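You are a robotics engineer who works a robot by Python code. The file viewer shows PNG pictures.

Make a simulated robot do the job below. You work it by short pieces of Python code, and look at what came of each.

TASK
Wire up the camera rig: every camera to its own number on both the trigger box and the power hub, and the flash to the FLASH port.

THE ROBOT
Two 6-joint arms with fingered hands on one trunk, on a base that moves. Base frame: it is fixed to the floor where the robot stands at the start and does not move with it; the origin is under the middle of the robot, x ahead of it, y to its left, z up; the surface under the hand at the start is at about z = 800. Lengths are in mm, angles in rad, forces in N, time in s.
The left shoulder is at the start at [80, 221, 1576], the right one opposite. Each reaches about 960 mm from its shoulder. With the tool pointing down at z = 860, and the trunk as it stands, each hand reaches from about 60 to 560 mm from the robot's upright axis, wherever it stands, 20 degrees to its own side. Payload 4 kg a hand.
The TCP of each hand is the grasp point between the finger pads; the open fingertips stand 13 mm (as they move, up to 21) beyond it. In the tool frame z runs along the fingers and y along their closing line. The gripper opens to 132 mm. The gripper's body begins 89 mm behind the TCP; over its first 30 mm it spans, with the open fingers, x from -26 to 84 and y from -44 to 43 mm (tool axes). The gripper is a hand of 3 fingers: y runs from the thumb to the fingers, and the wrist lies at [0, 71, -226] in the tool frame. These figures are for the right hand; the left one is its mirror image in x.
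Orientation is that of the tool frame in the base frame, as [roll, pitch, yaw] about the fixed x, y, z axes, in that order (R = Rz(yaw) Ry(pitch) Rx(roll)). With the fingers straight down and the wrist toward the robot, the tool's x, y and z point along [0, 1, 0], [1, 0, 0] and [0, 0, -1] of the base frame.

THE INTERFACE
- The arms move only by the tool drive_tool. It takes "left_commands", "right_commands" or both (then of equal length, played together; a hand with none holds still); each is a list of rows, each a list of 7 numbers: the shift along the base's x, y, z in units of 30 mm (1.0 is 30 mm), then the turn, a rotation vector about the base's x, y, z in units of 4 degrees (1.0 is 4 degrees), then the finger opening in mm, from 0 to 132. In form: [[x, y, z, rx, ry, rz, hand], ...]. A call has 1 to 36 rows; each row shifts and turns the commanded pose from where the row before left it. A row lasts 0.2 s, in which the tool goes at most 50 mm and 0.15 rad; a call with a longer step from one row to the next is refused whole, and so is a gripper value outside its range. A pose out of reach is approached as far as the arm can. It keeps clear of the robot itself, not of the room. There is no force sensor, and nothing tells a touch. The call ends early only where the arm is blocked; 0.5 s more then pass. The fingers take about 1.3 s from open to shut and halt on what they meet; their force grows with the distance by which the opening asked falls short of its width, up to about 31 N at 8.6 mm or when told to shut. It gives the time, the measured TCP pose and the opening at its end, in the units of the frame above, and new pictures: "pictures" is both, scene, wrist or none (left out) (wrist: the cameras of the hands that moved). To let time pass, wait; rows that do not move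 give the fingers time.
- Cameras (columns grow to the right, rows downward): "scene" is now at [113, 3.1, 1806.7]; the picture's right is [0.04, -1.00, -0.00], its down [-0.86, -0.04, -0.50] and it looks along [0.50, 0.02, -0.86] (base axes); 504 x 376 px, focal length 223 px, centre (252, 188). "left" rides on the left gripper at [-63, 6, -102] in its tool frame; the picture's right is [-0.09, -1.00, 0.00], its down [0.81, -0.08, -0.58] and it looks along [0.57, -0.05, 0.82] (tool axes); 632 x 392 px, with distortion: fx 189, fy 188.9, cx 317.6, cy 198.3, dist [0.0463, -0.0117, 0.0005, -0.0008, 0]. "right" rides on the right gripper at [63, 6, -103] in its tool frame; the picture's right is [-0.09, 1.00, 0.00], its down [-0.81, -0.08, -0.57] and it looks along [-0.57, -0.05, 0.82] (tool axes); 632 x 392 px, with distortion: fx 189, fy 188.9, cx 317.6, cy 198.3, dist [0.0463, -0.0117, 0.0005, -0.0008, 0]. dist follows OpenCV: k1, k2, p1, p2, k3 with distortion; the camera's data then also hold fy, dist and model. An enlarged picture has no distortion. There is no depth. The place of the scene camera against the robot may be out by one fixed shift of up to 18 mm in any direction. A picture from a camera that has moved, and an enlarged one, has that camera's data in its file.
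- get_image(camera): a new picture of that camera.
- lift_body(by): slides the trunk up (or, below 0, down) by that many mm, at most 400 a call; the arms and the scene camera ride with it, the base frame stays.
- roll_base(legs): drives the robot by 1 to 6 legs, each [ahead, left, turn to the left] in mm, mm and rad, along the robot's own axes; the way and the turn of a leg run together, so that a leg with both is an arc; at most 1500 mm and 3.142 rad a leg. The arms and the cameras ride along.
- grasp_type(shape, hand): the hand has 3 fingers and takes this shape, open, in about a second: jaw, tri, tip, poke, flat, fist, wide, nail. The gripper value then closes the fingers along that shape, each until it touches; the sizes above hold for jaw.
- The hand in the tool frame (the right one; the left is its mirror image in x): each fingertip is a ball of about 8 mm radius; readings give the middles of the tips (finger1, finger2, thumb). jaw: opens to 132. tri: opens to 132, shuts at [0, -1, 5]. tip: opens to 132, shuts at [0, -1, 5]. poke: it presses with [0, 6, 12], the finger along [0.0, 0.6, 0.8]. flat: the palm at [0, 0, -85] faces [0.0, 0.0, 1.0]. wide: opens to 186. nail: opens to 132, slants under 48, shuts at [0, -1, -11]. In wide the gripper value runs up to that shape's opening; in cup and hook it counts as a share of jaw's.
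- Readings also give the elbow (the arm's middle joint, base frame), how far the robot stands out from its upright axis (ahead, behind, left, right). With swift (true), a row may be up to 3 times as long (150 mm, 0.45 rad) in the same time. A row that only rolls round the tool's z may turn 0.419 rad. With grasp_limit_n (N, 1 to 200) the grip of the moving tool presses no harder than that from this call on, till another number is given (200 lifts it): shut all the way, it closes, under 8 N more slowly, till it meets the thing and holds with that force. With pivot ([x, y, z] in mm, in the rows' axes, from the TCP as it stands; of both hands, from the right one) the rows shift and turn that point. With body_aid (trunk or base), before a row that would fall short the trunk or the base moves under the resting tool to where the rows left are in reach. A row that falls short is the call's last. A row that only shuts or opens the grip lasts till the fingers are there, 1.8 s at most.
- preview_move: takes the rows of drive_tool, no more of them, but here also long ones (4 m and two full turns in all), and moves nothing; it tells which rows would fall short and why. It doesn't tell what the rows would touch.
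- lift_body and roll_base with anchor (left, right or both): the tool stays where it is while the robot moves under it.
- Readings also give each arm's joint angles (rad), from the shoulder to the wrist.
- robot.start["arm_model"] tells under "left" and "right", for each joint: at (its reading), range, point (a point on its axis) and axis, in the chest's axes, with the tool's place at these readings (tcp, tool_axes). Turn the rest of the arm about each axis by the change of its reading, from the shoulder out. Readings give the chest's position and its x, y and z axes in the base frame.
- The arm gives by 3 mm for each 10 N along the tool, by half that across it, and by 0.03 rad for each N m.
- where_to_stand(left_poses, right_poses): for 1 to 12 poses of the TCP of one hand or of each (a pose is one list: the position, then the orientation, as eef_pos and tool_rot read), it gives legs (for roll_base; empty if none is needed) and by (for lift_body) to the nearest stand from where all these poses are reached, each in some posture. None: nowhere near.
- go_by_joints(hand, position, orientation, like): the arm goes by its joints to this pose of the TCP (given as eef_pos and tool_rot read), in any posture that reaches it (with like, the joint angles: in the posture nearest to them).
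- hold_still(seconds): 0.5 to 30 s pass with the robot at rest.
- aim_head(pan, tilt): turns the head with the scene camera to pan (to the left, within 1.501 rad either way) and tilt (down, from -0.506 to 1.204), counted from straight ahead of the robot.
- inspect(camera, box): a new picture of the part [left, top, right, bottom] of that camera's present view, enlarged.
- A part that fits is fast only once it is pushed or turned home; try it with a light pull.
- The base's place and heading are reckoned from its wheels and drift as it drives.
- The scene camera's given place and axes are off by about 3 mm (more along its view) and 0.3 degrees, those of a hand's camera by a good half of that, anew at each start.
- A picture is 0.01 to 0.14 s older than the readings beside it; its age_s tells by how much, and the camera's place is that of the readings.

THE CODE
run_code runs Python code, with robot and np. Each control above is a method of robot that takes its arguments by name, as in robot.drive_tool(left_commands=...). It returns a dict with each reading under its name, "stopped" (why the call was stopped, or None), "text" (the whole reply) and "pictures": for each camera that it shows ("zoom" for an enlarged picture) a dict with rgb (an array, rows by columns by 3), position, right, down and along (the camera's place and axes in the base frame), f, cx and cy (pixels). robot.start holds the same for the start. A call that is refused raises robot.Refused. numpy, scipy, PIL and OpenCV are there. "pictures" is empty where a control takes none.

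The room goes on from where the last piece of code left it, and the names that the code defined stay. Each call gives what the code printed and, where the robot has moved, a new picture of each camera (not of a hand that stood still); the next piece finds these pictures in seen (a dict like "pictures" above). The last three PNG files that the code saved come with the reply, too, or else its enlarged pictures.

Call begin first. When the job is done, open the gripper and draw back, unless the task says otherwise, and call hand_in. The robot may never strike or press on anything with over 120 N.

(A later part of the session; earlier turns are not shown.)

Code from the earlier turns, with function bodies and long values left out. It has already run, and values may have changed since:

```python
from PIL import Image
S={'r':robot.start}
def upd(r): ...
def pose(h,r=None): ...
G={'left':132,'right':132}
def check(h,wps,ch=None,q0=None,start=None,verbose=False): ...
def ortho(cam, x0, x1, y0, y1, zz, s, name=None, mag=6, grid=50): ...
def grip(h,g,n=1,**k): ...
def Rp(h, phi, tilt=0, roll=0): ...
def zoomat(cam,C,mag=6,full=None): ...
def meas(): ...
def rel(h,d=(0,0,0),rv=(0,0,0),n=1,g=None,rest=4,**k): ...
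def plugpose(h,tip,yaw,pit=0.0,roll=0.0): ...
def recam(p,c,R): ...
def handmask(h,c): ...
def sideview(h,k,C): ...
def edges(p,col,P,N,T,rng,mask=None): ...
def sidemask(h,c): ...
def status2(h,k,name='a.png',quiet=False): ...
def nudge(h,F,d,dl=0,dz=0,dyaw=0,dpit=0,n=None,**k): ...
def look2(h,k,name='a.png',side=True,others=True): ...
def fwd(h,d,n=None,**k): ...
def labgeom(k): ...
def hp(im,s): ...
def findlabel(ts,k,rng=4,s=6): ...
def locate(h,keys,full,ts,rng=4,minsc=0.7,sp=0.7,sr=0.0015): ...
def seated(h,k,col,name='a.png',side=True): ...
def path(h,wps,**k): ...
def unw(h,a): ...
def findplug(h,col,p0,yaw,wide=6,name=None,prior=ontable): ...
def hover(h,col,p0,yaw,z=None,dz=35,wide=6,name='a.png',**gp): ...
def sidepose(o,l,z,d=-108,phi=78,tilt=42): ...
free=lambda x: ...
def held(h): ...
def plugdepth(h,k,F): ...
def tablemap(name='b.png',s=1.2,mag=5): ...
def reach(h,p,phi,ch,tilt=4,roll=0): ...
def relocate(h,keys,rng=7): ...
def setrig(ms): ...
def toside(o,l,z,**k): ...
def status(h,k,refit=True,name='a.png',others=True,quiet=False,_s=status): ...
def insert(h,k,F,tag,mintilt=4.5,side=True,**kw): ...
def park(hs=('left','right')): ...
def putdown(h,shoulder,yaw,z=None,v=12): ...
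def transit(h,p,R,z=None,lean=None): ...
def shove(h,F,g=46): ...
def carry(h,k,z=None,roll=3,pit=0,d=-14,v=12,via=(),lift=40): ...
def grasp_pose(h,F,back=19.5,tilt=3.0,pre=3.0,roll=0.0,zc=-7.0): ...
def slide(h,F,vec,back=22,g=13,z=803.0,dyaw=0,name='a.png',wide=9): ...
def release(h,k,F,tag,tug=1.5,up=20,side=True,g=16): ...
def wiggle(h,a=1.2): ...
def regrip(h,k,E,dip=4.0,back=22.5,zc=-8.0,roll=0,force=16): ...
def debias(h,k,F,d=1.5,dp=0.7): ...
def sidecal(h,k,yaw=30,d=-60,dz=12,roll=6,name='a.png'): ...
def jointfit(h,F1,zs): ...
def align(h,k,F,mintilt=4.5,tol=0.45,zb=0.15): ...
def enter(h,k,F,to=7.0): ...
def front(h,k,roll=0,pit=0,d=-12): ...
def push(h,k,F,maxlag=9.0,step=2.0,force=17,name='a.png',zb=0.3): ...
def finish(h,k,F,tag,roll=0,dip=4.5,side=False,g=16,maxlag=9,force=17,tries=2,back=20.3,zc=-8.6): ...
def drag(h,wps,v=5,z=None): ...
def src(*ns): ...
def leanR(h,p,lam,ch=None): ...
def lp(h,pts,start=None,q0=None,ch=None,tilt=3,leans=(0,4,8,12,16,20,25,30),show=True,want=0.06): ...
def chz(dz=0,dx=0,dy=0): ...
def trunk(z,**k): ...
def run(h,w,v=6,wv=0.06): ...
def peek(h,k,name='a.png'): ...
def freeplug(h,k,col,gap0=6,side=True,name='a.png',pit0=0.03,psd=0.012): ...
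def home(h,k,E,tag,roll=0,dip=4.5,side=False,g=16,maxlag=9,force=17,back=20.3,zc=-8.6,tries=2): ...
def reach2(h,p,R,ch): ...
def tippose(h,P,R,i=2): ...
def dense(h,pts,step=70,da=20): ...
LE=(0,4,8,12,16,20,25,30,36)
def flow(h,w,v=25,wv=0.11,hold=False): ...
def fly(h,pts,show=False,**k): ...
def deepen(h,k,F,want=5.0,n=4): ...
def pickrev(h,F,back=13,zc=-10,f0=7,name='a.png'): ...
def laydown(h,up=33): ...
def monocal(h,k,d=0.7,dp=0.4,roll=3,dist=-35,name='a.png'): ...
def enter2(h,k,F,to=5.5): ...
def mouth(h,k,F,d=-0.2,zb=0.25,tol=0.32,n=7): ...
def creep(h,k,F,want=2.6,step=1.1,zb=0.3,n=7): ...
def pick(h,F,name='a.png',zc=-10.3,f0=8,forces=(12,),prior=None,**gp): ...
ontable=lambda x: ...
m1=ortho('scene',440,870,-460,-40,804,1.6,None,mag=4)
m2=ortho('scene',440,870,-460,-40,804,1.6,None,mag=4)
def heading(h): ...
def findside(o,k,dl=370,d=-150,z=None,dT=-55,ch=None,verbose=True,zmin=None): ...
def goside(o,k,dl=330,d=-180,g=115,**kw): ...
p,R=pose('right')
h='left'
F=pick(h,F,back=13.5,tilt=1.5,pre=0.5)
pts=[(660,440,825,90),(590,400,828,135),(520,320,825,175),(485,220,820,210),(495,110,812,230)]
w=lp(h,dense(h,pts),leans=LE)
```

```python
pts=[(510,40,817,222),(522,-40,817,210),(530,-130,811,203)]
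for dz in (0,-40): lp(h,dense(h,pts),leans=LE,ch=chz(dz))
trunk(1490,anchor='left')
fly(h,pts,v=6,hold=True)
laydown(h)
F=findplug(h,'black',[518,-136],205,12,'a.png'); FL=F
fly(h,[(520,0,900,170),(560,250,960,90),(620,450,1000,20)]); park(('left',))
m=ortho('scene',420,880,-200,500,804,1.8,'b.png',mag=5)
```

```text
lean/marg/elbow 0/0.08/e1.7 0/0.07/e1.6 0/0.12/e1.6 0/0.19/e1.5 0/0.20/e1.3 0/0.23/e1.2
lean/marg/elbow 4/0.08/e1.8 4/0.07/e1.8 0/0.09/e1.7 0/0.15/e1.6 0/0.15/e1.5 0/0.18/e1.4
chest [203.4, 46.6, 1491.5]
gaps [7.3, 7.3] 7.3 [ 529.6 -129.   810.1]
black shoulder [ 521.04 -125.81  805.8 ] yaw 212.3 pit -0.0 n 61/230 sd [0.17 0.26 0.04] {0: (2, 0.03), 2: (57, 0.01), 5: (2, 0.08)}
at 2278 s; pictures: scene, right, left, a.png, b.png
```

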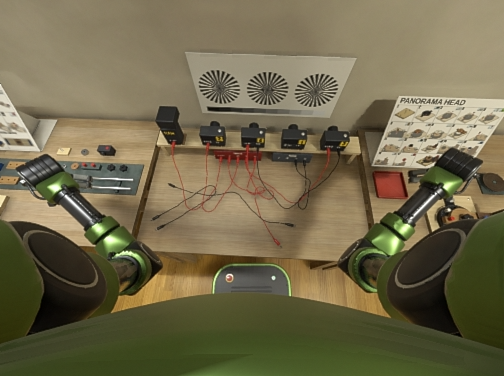

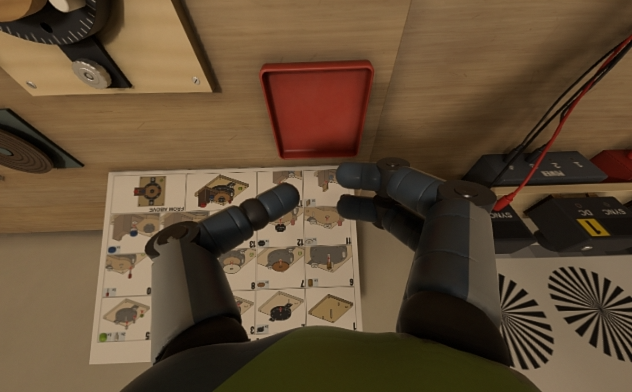

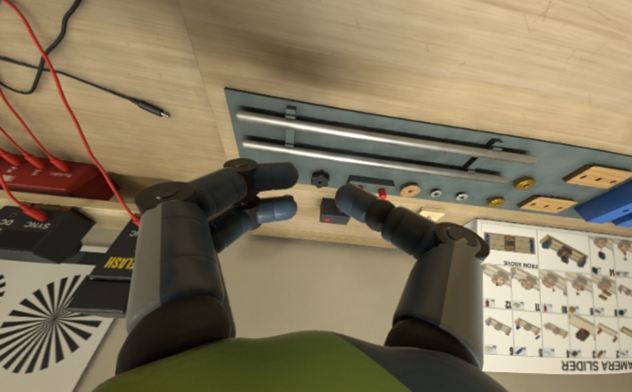

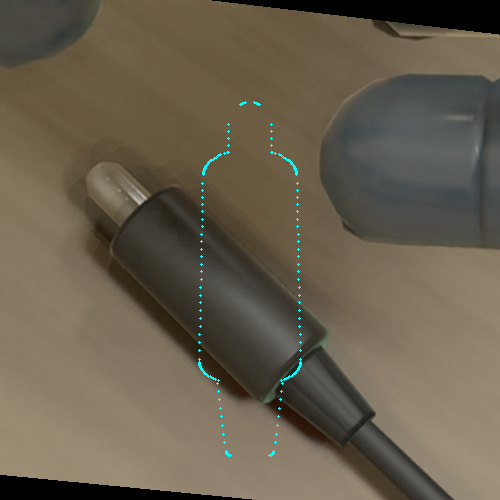

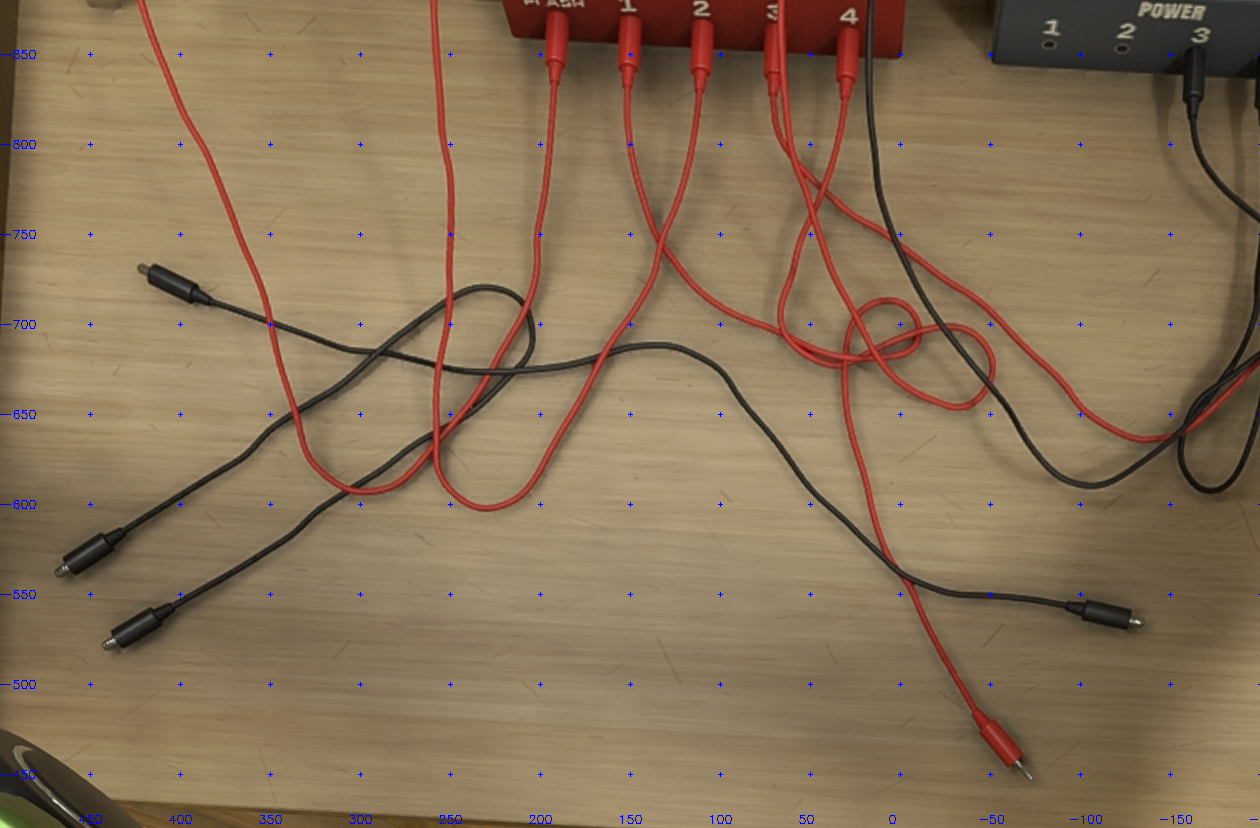

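```python
h='right'; G[h]=22; trunk(1590)
fly(h,[(560,-400,1000,-40),(540,-160,900,-90),(537,-120,835,-100)],show=True)
F=findplug(h,'black',[535,-133],-100,9,'b.png'); F['yaw']=unw(h,F['yaw'])
F=pick(h,F,back=13.5,tilt=1.5,pre=0.5)
fly(h,[(525,-200,811,-102),(512,-285,811,-103)],v=5,hold=True,show=True)
m=ortho('scene',480,860,-100,480,804,2.0,'b.png',mag=5)
```

```text
chest [205.4, 46.9, 1587.6]
lean/marg/elbow 0/0.47/e1.7 0/0.35/e1.8 0/0.22/e1.8 4/0.10/e1.8 12/0.08/e1.8 16/0.10/e1.8 12/0.07/e1.7 8/0.10/e1.5 0/0.11/e1.3
black shoulder [ 535.71 -131.95  805.79] yaw -103.1 pit -0.0 n 183/216 sd [0.02 0.04 0.04] {0: (30, -0.0), 1: (50, -0.02), 2: (58, -0.07), 3: (8, -0.09), 4: (0, -0.33), 5: (13, 0.03), 6: (24, 0.05)}
above [-13.1   -1.54  -2.56] [ 534.69 -132.17  805.81] 179
down [-14.09  -0.99  -6.79] 160 zmid -7.2
gaps [11.0, 10.5, 9.2]
  in tool [-13.91  -1.34  -8.17] yaw -1.3 dip 0.2 tip [-22.91  -1.54  -8.14] n 90 | world [ 533.99 -133.    816.26] -103.6 1.5
  zmid -8.2
lean/marg/elbow 0/0.18/e1.2 0/0.16/e1.2 0/0.16/e1.2 0/0.17/e1.2
gaps [7.1] 7.1 [ 510.9 -285.7  809.8]
at 2307 s; pictures: scene, right, left, a.png, b.png
```

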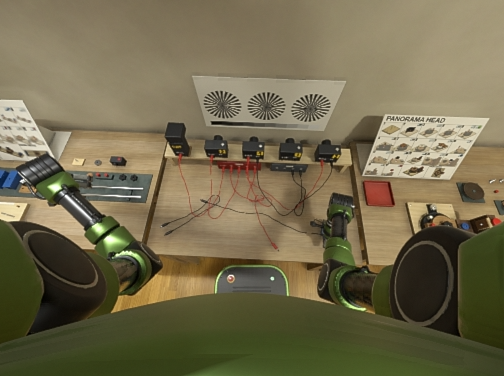

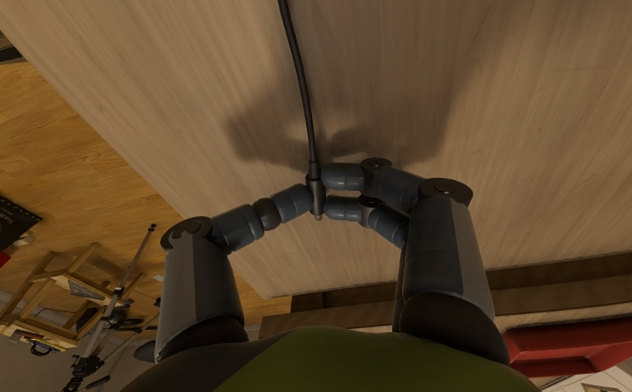

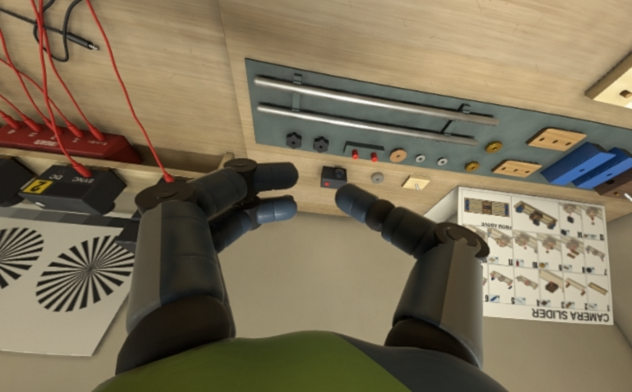

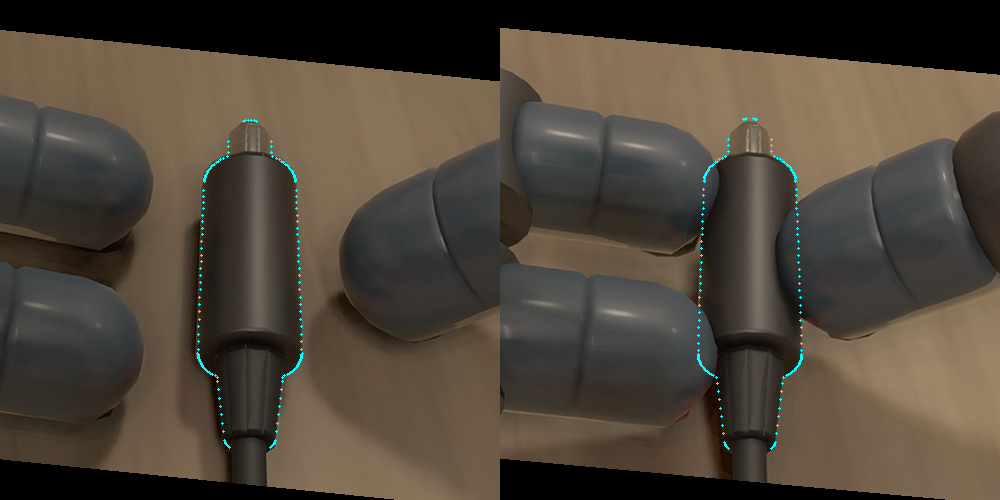

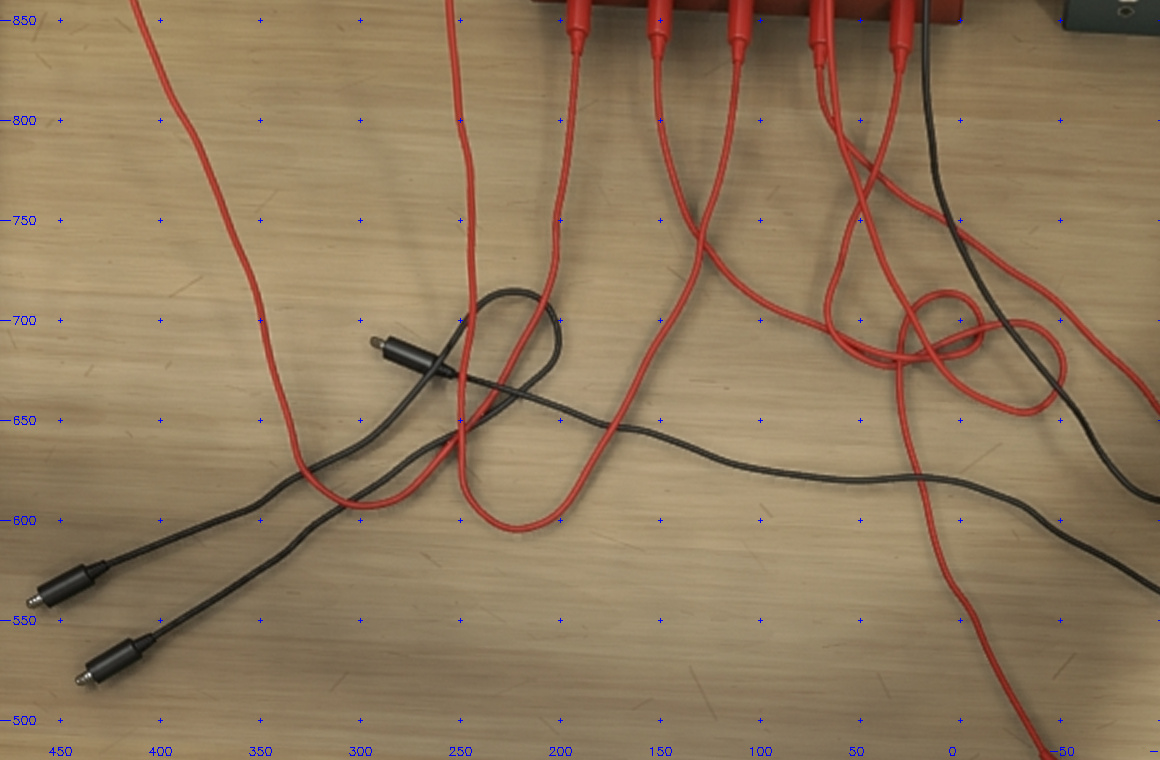

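```python
fly(h,[(500,-355,811,-103)],v=4,hold=True)
m1=ortho('scene',500,800,50,400,804,2.0,None,mag=5)
fly(h,[(488,-425,811,-103)],v=4,hold=True)
m2=ortho('scene',500,800,50,400,804,2.0,None,mag=5)
Image.fromarray(np.hstack([m1['rgb'],m2['rgb']])).save('b.png')
```

```text
LOST [0.2] [ 501.4 -354.   813.3]
Traceback (most recent call last):
  File "code232", line 1, in <module>
    fly(h,[(500,-355,811,-103)],v=4,hold=True)
    ~~~^^^^^^^^^^^^^^^^^^^^^^^^^^^^^^^^^^^^^^^
  File "code161", line 25, in fly
    w=lp(h,dense(h,pts),leans=LE,show=show); flow(h,w,**k); return w
                                             ~~~~^^^^^^^^^
  File "code161", line 21, in flow
    if hold and gs[-1]<3: print('LOST',gs,pose(h)[0]); raise Short()
                                                       ^^^^^^^^^^^^^
Short
at 2315 s; pictures: scene, right
```

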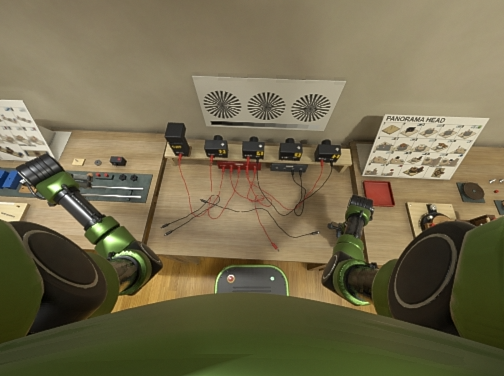

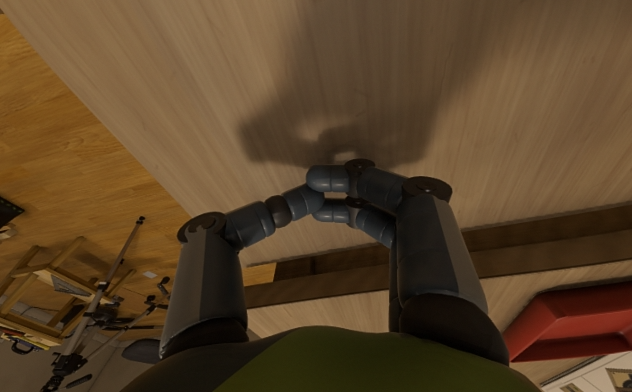

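```python
grip(h,22,2); rel(h,[0,0,22],n=2)
m=ortho('scene',440,860,-350,480,804,1.6,'b.png',mag=5)
m=ortho('scene',600,760,150,330,806,5,'c.png',mag=6,grid=10)
```

```text
at 2319 s; pictures: scene, right, b.png, c.png
```

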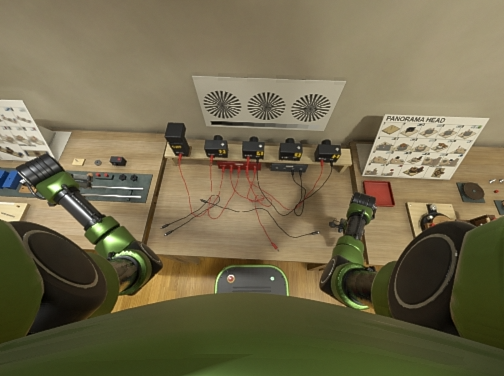

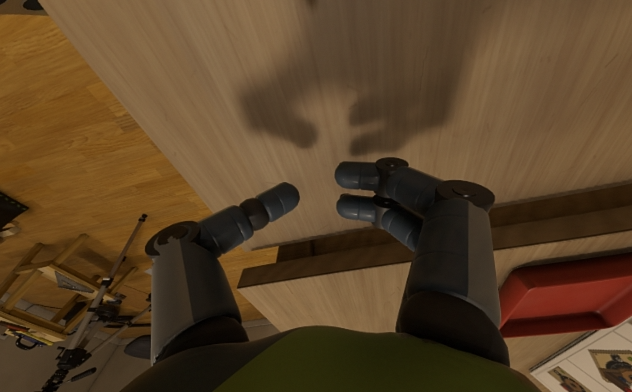

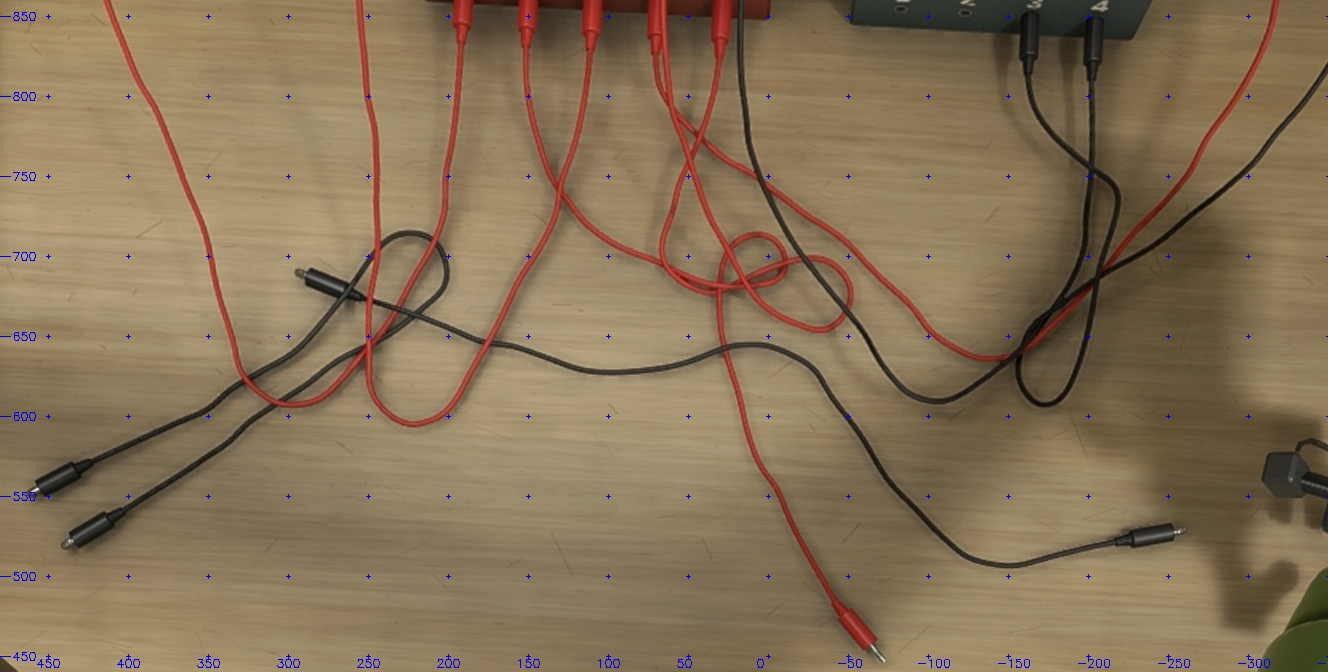

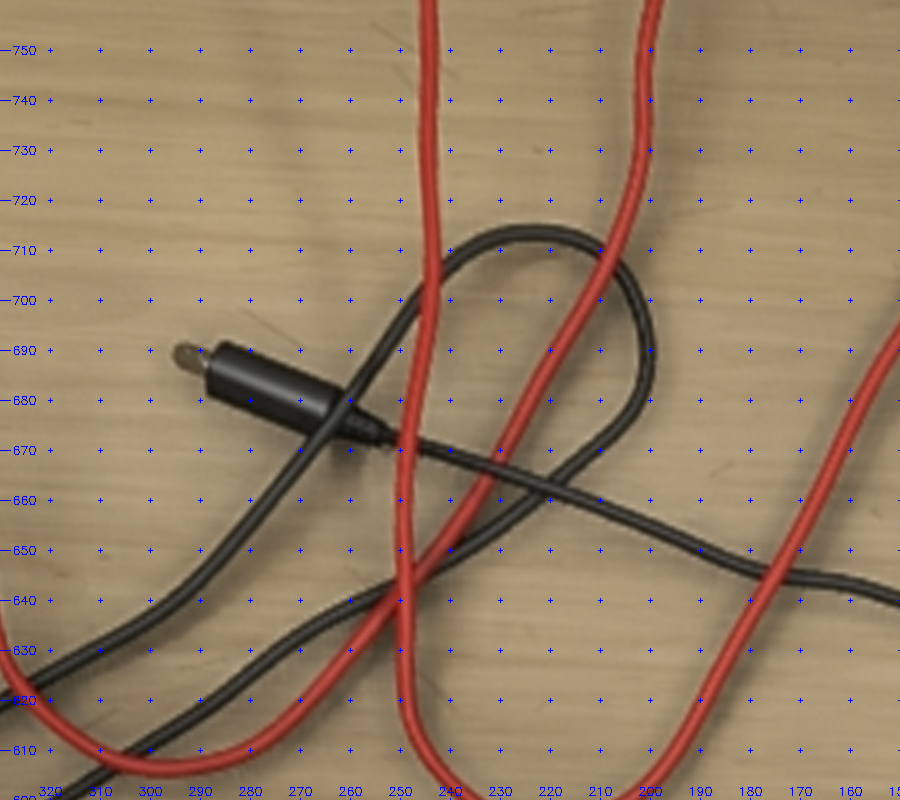

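```python
print(pose('right')[0],pose('left')[0],S['r']['robot x, y, heading'])
rel('right',[0,0,60],n=4)
park(['right'])
M=tablemap('b.png',1.45,mag=6)
M2=ortho('scene',480,800,100,500,804,3.2,'c.png',mag=6)
```

```text
[ 502.  -352.3  836.2] [ 647.3  647.7 1096.6] [199.2, 45.5, -0.008]
t=2320.1 stop=None | l [ 647.2  647.8 1096.5] rpy[179.6 -17.6   0.3] gap 21.9 | r [ 502.2 -354.6  882.2] rpy[179.7   2.9  77. ] gap 21.2
STOP None ['right hand out of reach, approached as far as the arm can: row 4 (row 4: joint 5 at its end (1 is at the shoulder); short by 13.0 mm and 0.0 rad)']
Traceback (most recent call last):
  File "code235", line 2, in <module>
    rel('right',[0,0,60],n=4)
    ~~~^^^^^^^^^^^^^^^^^^^^^^
  File "code32", line 5, in rel
    return drive(**{h+'_commands':[row]*n+[[0,0,0,0,0,0,float(G[h])]]*rest},**{'quiet':True,**k})
  File "code5", line 9, in drive
    if not ok: raise Short()
               ^^^^^^^^^^^^^
Short
at 2320 s; pictures: scene, right
```

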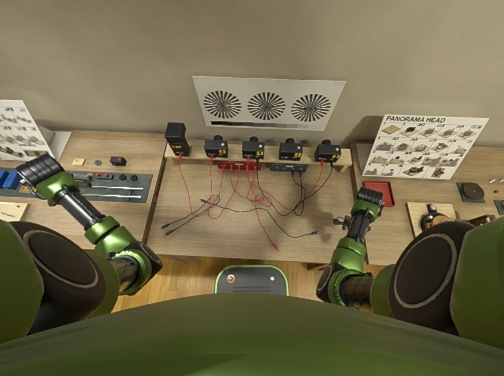

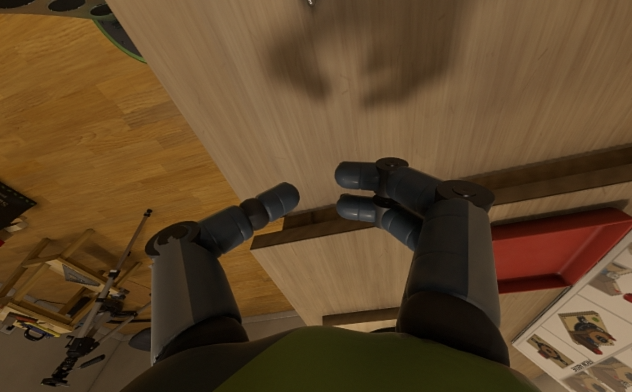

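```python
M=tablemap('b.png',1.45,mag=6)
M2=ortho('scene',480,800,100,500,804,3.2,'c.png',mag=6)
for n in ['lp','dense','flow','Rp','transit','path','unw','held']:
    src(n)
```

```text
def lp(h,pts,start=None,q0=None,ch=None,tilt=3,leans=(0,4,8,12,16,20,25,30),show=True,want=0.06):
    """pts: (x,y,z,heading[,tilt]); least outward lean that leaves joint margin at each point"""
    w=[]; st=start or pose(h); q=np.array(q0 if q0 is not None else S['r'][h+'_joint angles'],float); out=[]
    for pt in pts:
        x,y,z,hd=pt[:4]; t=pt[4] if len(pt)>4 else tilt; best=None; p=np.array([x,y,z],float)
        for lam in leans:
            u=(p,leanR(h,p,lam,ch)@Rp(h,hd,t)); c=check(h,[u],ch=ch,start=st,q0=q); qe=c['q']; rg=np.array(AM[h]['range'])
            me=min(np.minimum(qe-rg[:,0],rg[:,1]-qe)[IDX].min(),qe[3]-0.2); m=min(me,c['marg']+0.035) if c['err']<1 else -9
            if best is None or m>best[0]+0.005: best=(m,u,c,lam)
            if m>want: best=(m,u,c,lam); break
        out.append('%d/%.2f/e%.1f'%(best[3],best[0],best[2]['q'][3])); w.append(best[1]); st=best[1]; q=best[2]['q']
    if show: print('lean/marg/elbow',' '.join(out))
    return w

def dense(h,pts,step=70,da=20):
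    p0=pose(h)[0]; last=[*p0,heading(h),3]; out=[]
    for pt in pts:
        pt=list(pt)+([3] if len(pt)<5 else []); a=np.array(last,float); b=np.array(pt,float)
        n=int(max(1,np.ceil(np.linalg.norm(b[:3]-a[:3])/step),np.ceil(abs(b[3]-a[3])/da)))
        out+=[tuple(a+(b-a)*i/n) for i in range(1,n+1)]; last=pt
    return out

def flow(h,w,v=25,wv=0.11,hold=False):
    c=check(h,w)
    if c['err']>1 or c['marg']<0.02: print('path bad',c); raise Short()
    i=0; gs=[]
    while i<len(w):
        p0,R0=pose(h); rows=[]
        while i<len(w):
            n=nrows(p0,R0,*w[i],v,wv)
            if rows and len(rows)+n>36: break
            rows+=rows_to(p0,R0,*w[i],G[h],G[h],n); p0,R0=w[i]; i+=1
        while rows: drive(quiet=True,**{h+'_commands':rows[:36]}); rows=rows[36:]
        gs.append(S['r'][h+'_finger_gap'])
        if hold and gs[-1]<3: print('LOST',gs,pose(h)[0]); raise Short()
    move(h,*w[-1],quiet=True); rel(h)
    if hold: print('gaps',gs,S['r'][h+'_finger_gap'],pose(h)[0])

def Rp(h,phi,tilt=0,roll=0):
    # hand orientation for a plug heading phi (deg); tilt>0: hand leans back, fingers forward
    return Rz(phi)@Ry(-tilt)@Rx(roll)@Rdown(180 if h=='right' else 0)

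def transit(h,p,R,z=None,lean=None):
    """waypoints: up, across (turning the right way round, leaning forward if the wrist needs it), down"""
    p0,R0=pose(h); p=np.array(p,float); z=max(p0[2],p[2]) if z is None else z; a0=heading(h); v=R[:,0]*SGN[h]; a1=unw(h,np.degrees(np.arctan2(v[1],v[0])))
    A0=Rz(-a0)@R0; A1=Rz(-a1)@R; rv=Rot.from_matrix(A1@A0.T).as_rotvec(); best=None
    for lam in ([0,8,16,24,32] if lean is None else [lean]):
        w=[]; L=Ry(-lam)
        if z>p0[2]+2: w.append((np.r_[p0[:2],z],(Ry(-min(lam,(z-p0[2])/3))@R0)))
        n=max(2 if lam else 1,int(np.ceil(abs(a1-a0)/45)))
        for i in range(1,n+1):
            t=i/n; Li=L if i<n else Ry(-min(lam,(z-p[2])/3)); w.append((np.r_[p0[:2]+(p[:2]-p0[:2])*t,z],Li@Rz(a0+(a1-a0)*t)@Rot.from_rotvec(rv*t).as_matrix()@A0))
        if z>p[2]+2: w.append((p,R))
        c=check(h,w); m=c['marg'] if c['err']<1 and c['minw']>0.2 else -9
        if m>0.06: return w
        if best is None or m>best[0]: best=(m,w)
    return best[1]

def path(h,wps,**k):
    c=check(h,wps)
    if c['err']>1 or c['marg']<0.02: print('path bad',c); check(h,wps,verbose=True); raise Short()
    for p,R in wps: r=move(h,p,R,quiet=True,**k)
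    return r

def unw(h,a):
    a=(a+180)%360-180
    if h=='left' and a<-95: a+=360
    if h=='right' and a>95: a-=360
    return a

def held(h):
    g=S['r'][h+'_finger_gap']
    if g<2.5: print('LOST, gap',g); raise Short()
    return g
at 2320 s; pictures: b.png, c.png
```

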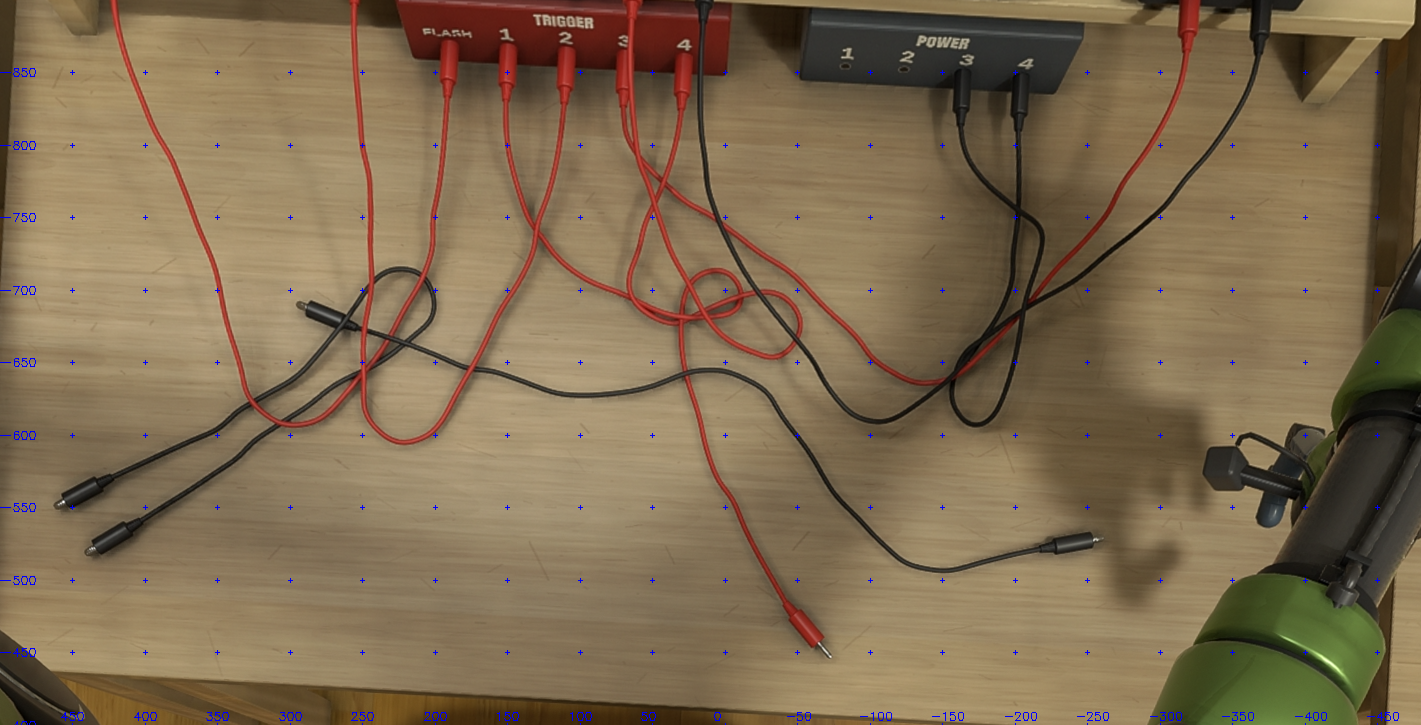

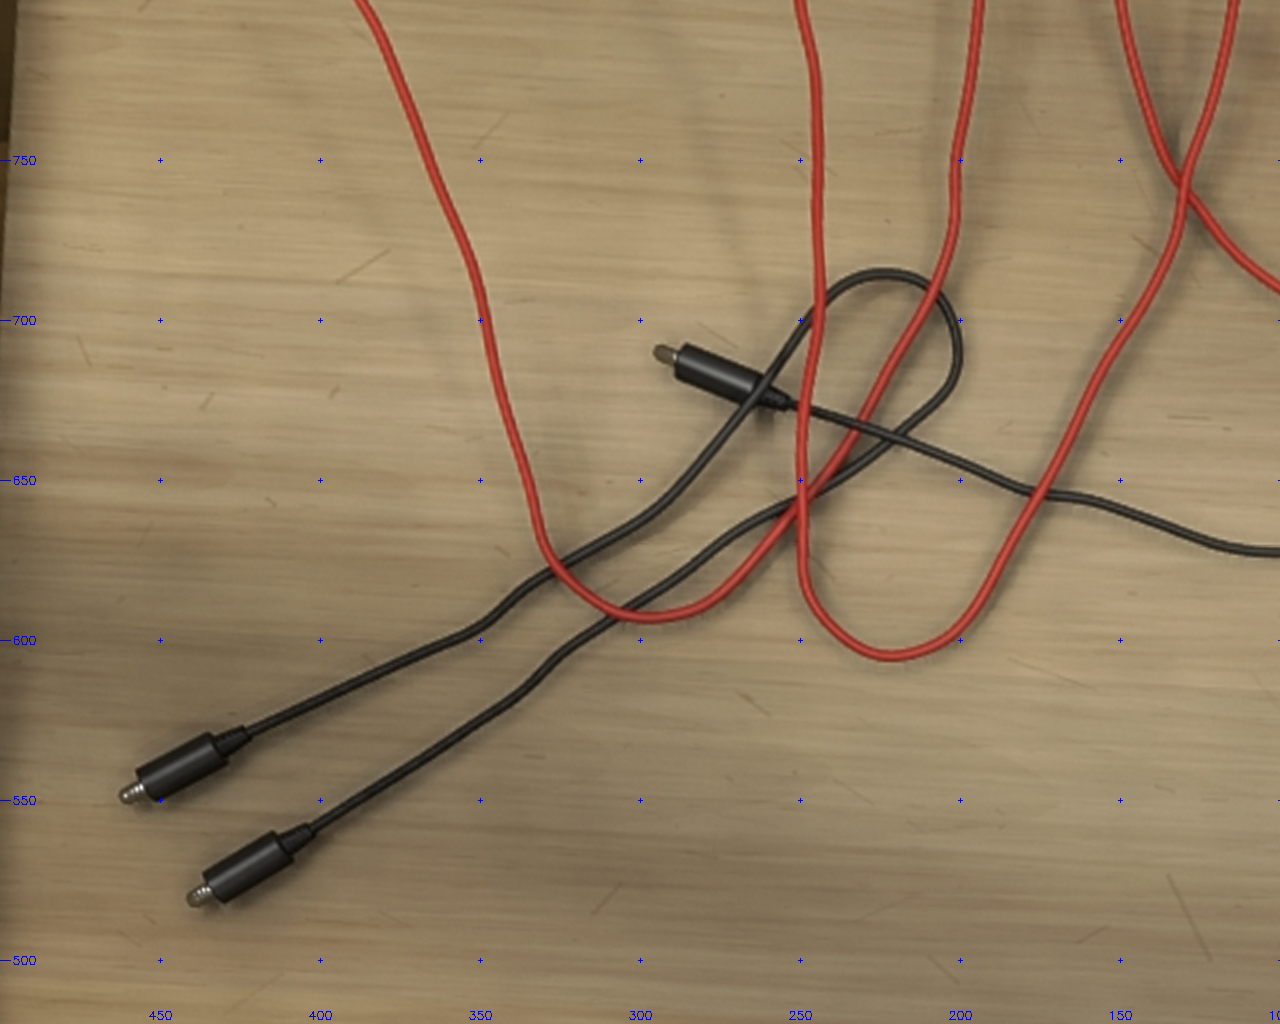

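```python
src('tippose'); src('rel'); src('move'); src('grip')
print({k:v for k,v in S['r'].items() if 'left' in k})
h='left'
fly(h,[(620,450,1000,10,10),(640,280,900,20,3)],show=True)
o=ortho('left',590,750,180,380,804,5,'b.png',mag=3,grid=20)
```

```text
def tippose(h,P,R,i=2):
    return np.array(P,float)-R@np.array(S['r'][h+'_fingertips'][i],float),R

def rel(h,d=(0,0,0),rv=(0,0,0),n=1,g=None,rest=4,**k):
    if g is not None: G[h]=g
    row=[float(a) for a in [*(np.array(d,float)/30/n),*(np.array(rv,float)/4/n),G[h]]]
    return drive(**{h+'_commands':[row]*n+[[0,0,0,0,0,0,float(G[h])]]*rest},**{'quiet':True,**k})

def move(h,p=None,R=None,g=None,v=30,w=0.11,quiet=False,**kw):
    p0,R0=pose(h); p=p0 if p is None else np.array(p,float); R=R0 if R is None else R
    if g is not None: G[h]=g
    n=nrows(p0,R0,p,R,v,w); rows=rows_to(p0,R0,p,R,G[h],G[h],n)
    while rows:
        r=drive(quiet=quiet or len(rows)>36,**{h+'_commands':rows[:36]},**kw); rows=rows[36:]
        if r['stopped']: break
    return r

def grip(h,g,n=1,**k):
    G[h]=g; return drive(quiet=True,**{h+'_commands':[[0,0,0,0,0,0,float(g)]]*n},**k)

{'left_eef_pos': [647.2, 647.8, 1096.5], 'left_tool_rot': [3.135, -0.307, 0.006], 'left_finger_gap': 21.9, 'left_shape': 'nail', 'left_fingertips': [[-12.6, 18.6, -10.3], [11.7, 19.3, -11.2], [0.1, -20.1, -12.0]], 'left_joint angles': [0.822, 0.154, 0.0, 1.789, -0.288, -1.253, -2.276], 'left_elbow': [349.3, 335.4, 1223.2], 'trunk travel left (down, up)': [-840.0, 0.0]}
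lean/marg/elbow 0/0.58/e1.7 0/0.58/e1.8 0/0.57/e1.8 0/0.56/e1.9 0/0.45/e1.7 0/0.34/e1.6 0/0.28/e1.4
at 2327 s; pictures: scene, left, b.png
```

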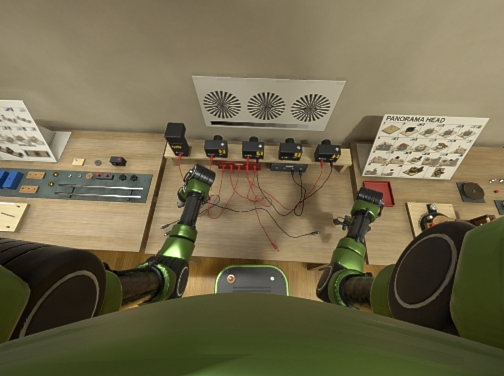

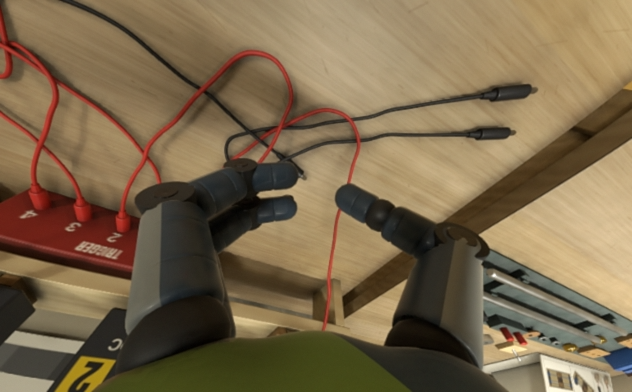

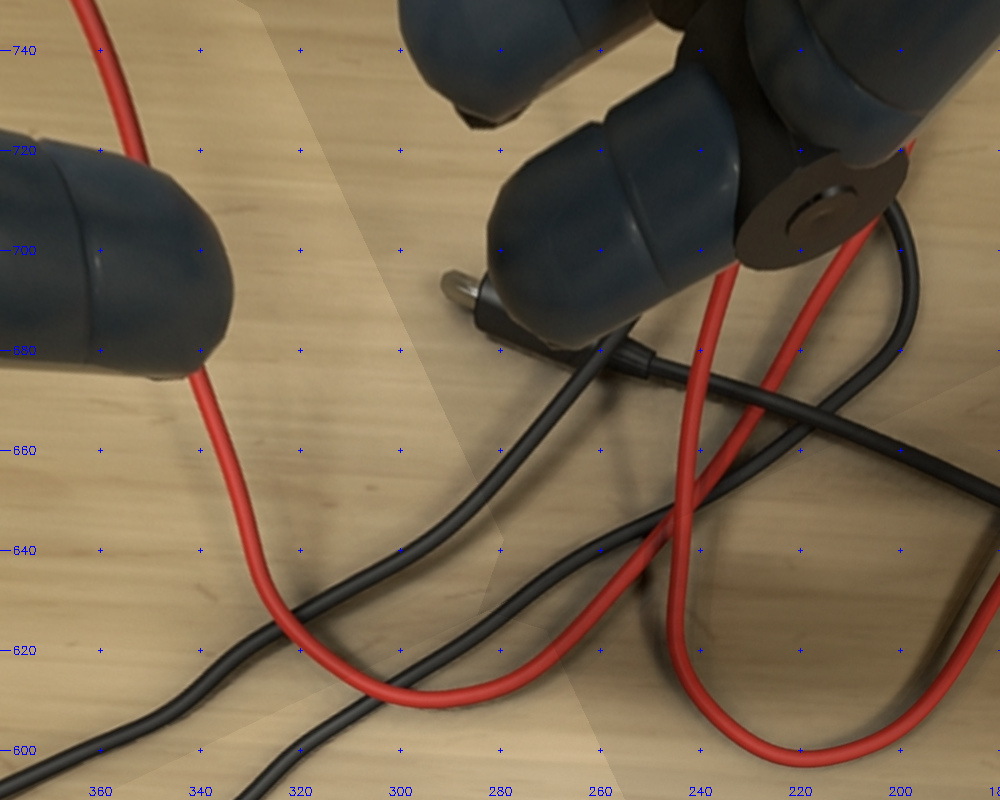

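```python
fly(h,[(690,275,880,20,3)])
z=zoomat('left',np.array([675,255,808.]),3.0); Image.fromarray(z['rgb']).save('a.png')
o=ortho('left',610,730,190,340,808,6,'b.png',mag=3,grid=20)
```

```text
at 2330 s; pictures: scene, left, a.png, b.png
```

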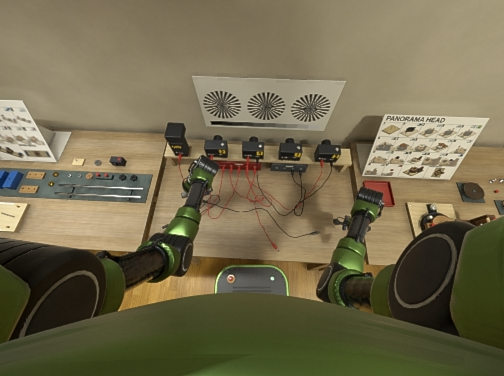

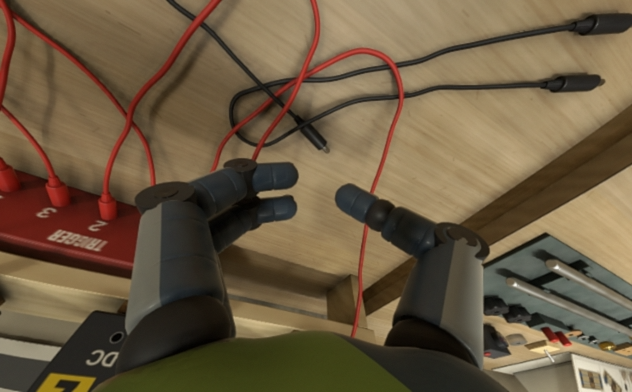

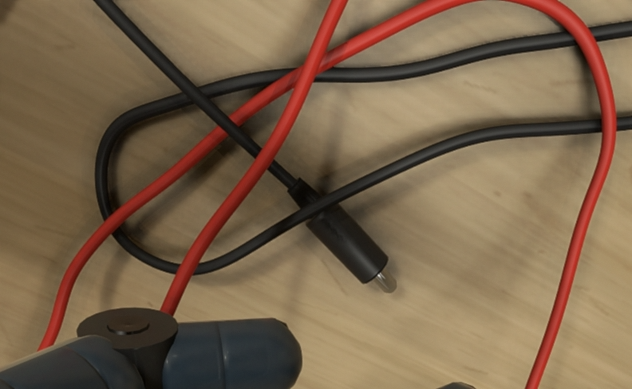

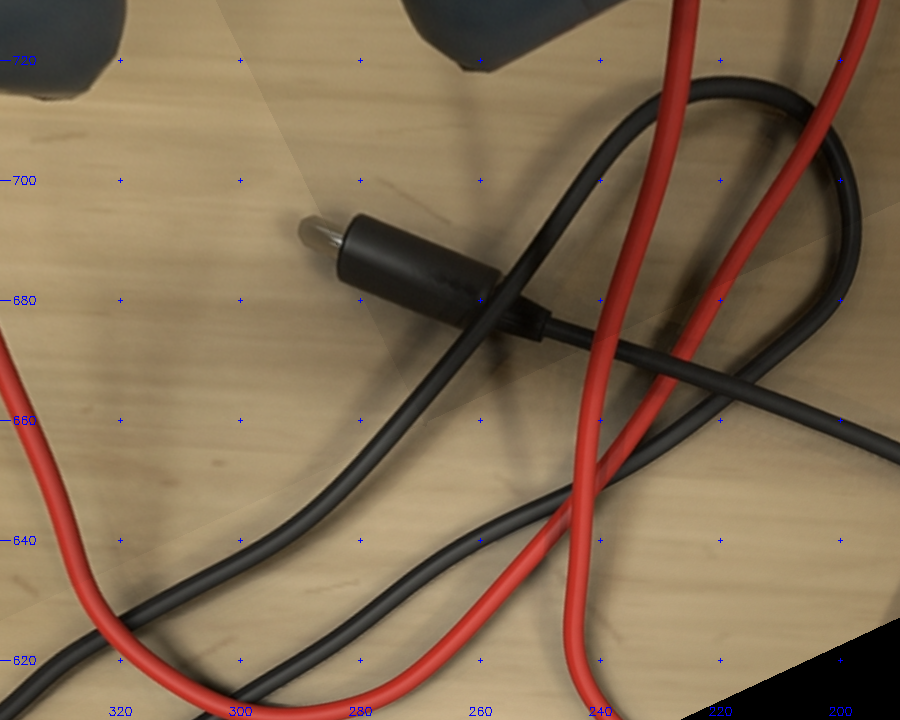

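```python
h='left'
fly(h,[(620,280,905,-55,0)],show=True)
upd(robot.grasp_type(shape='jaw',hand='left')); G[h]=132; grip(h,80,4)
print(S['r']['left_fingertips'])
Rs=Rp(h,-55,0,-20)
for P in [(657,256,835),(657,256,809),(668,285,809),(703,312,809)]:
    p,R=tippose(h,P,Rs); print(p,[ (p+R@np.array(t)).round(0) for t in S['r']['left_fingertips']], check(h,[(p,R)])['marg'])
path(h,[tippose(h,(657,258,832),Rs)],v=15); rel(h)
p,R=pose(h); T=p+R@np.array(S['r']['left_fingertips'][2]); print(T)
z=zoomat('left',np.array([665,262,808.]),2.0); Image.fromarray(z['rgb']).save('a.png')
```

```text
lean/marg/elbow 0/0.44/e1.3 0/0.59/e1.5 0/0.78/e1.6 0/0.78/e1.7
[[-12.8, 48.1, 6.1], [11.9, 47.3, 6.6], [0.5, -49.2, 4.8]]
[620.19 230.83 856.34] [array([574., 214., 867.]), array([589., 194., 866.]), array([657., 256., 835.])] 0.651
[620.19 230.83 830.34] [array([574., 214., 841.]), array([589., 194., 840.]), array([657., 256., 809.])] 0.676
[631.19 259.83 830.34] [array([585., 243., 841.]), array([600., 223., 840.]), array([668., 285., 809.])] 0.585
[666.19 286.83 830.34] [array([620., 270., 841.]), array([635., 250., 840.]), array([703., 312., 809.])] 0.514
[657.51 259.36 832.84]
at 2341 s; pictures: scene, left, a.png
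```

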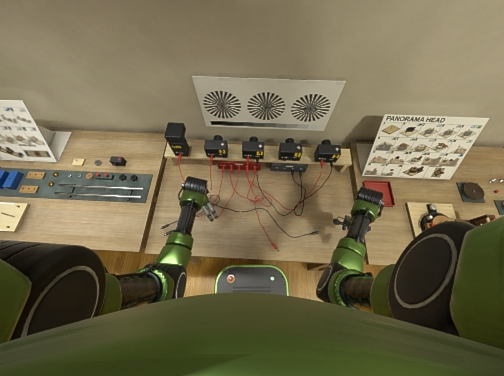

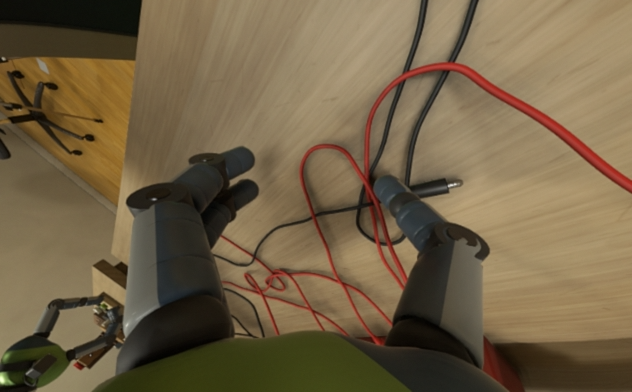

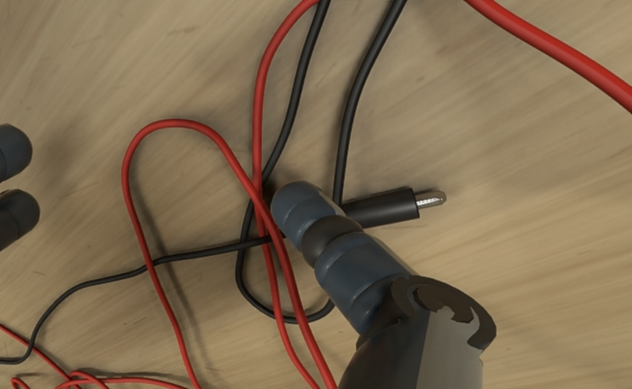

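```python
path(h,[tippose(h,(656,257,808.6),Rs)],v=8); rel(h)
def tipnow(h,i=2):
    p,R=pose(h); return p+R@np.array(S['r'][h+'_fingertips'][i])
print(tipnow(h)); ims=[zoomat('left',np.array([675,275,808.]),2.2)['rgb']]
path(h,[tippose(h,(666,284,808.6),Rs)],v=5); rel(h); print(tipnow(h)); ims.append(zoomat('left',np.array([675,275,808.]),2.2)['rgb'])
Image.fromarray(np.hstack(ims)).save('a.png')
```

```text
[655.36 256.23 810.4 ]
[667.43 283.06 811.45]
at 2346 s; pictures: scene, left, a.png
```

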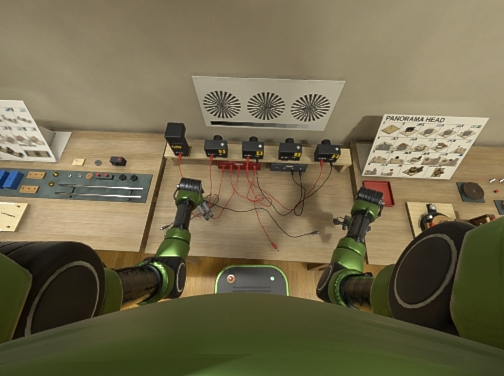

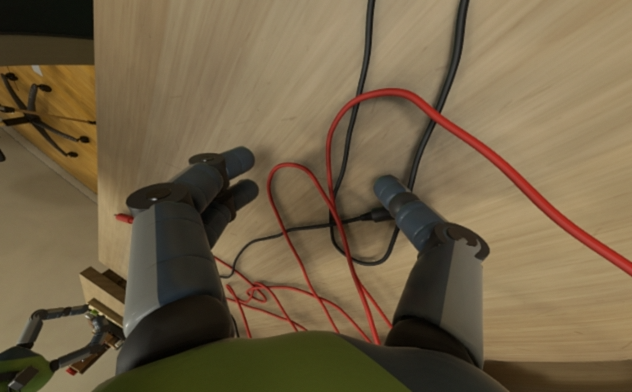

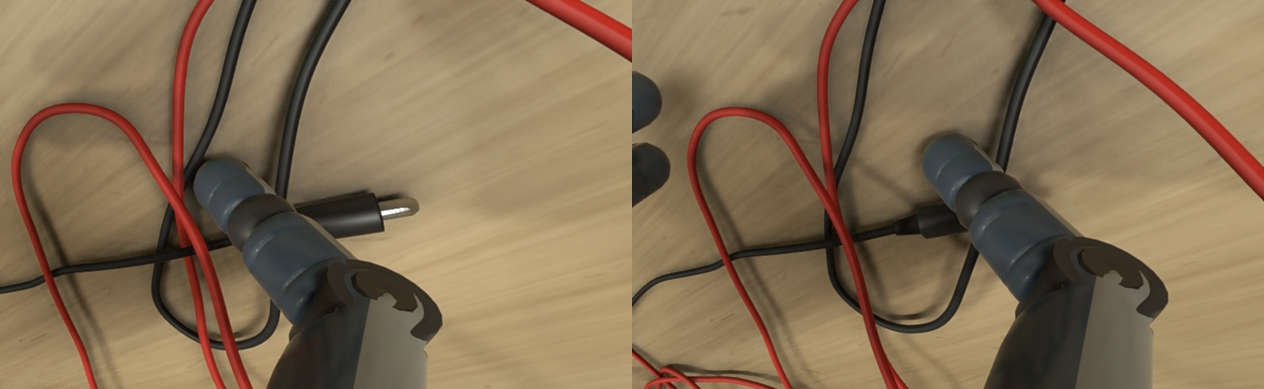

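```python
path(h,[tippose(h,(675,303,808.3),Rs),tippose(h,(692,315,808.3),Rs)],v=5); rel(h); print(tipnow(h)); ims=[zoomat('left',np.array([685,285,808.]),2.2)['rgb']]
o=ortho('left',620,750,190,360,806,4.5,'b.png',mag=2.5,grid=20)
Image.fromarray(np.hstack(ims)).save('a.png')
```

```text
[688.98 315.05 810.28]
at 2351 s; pictures: scene, left, b.png, a.png
```

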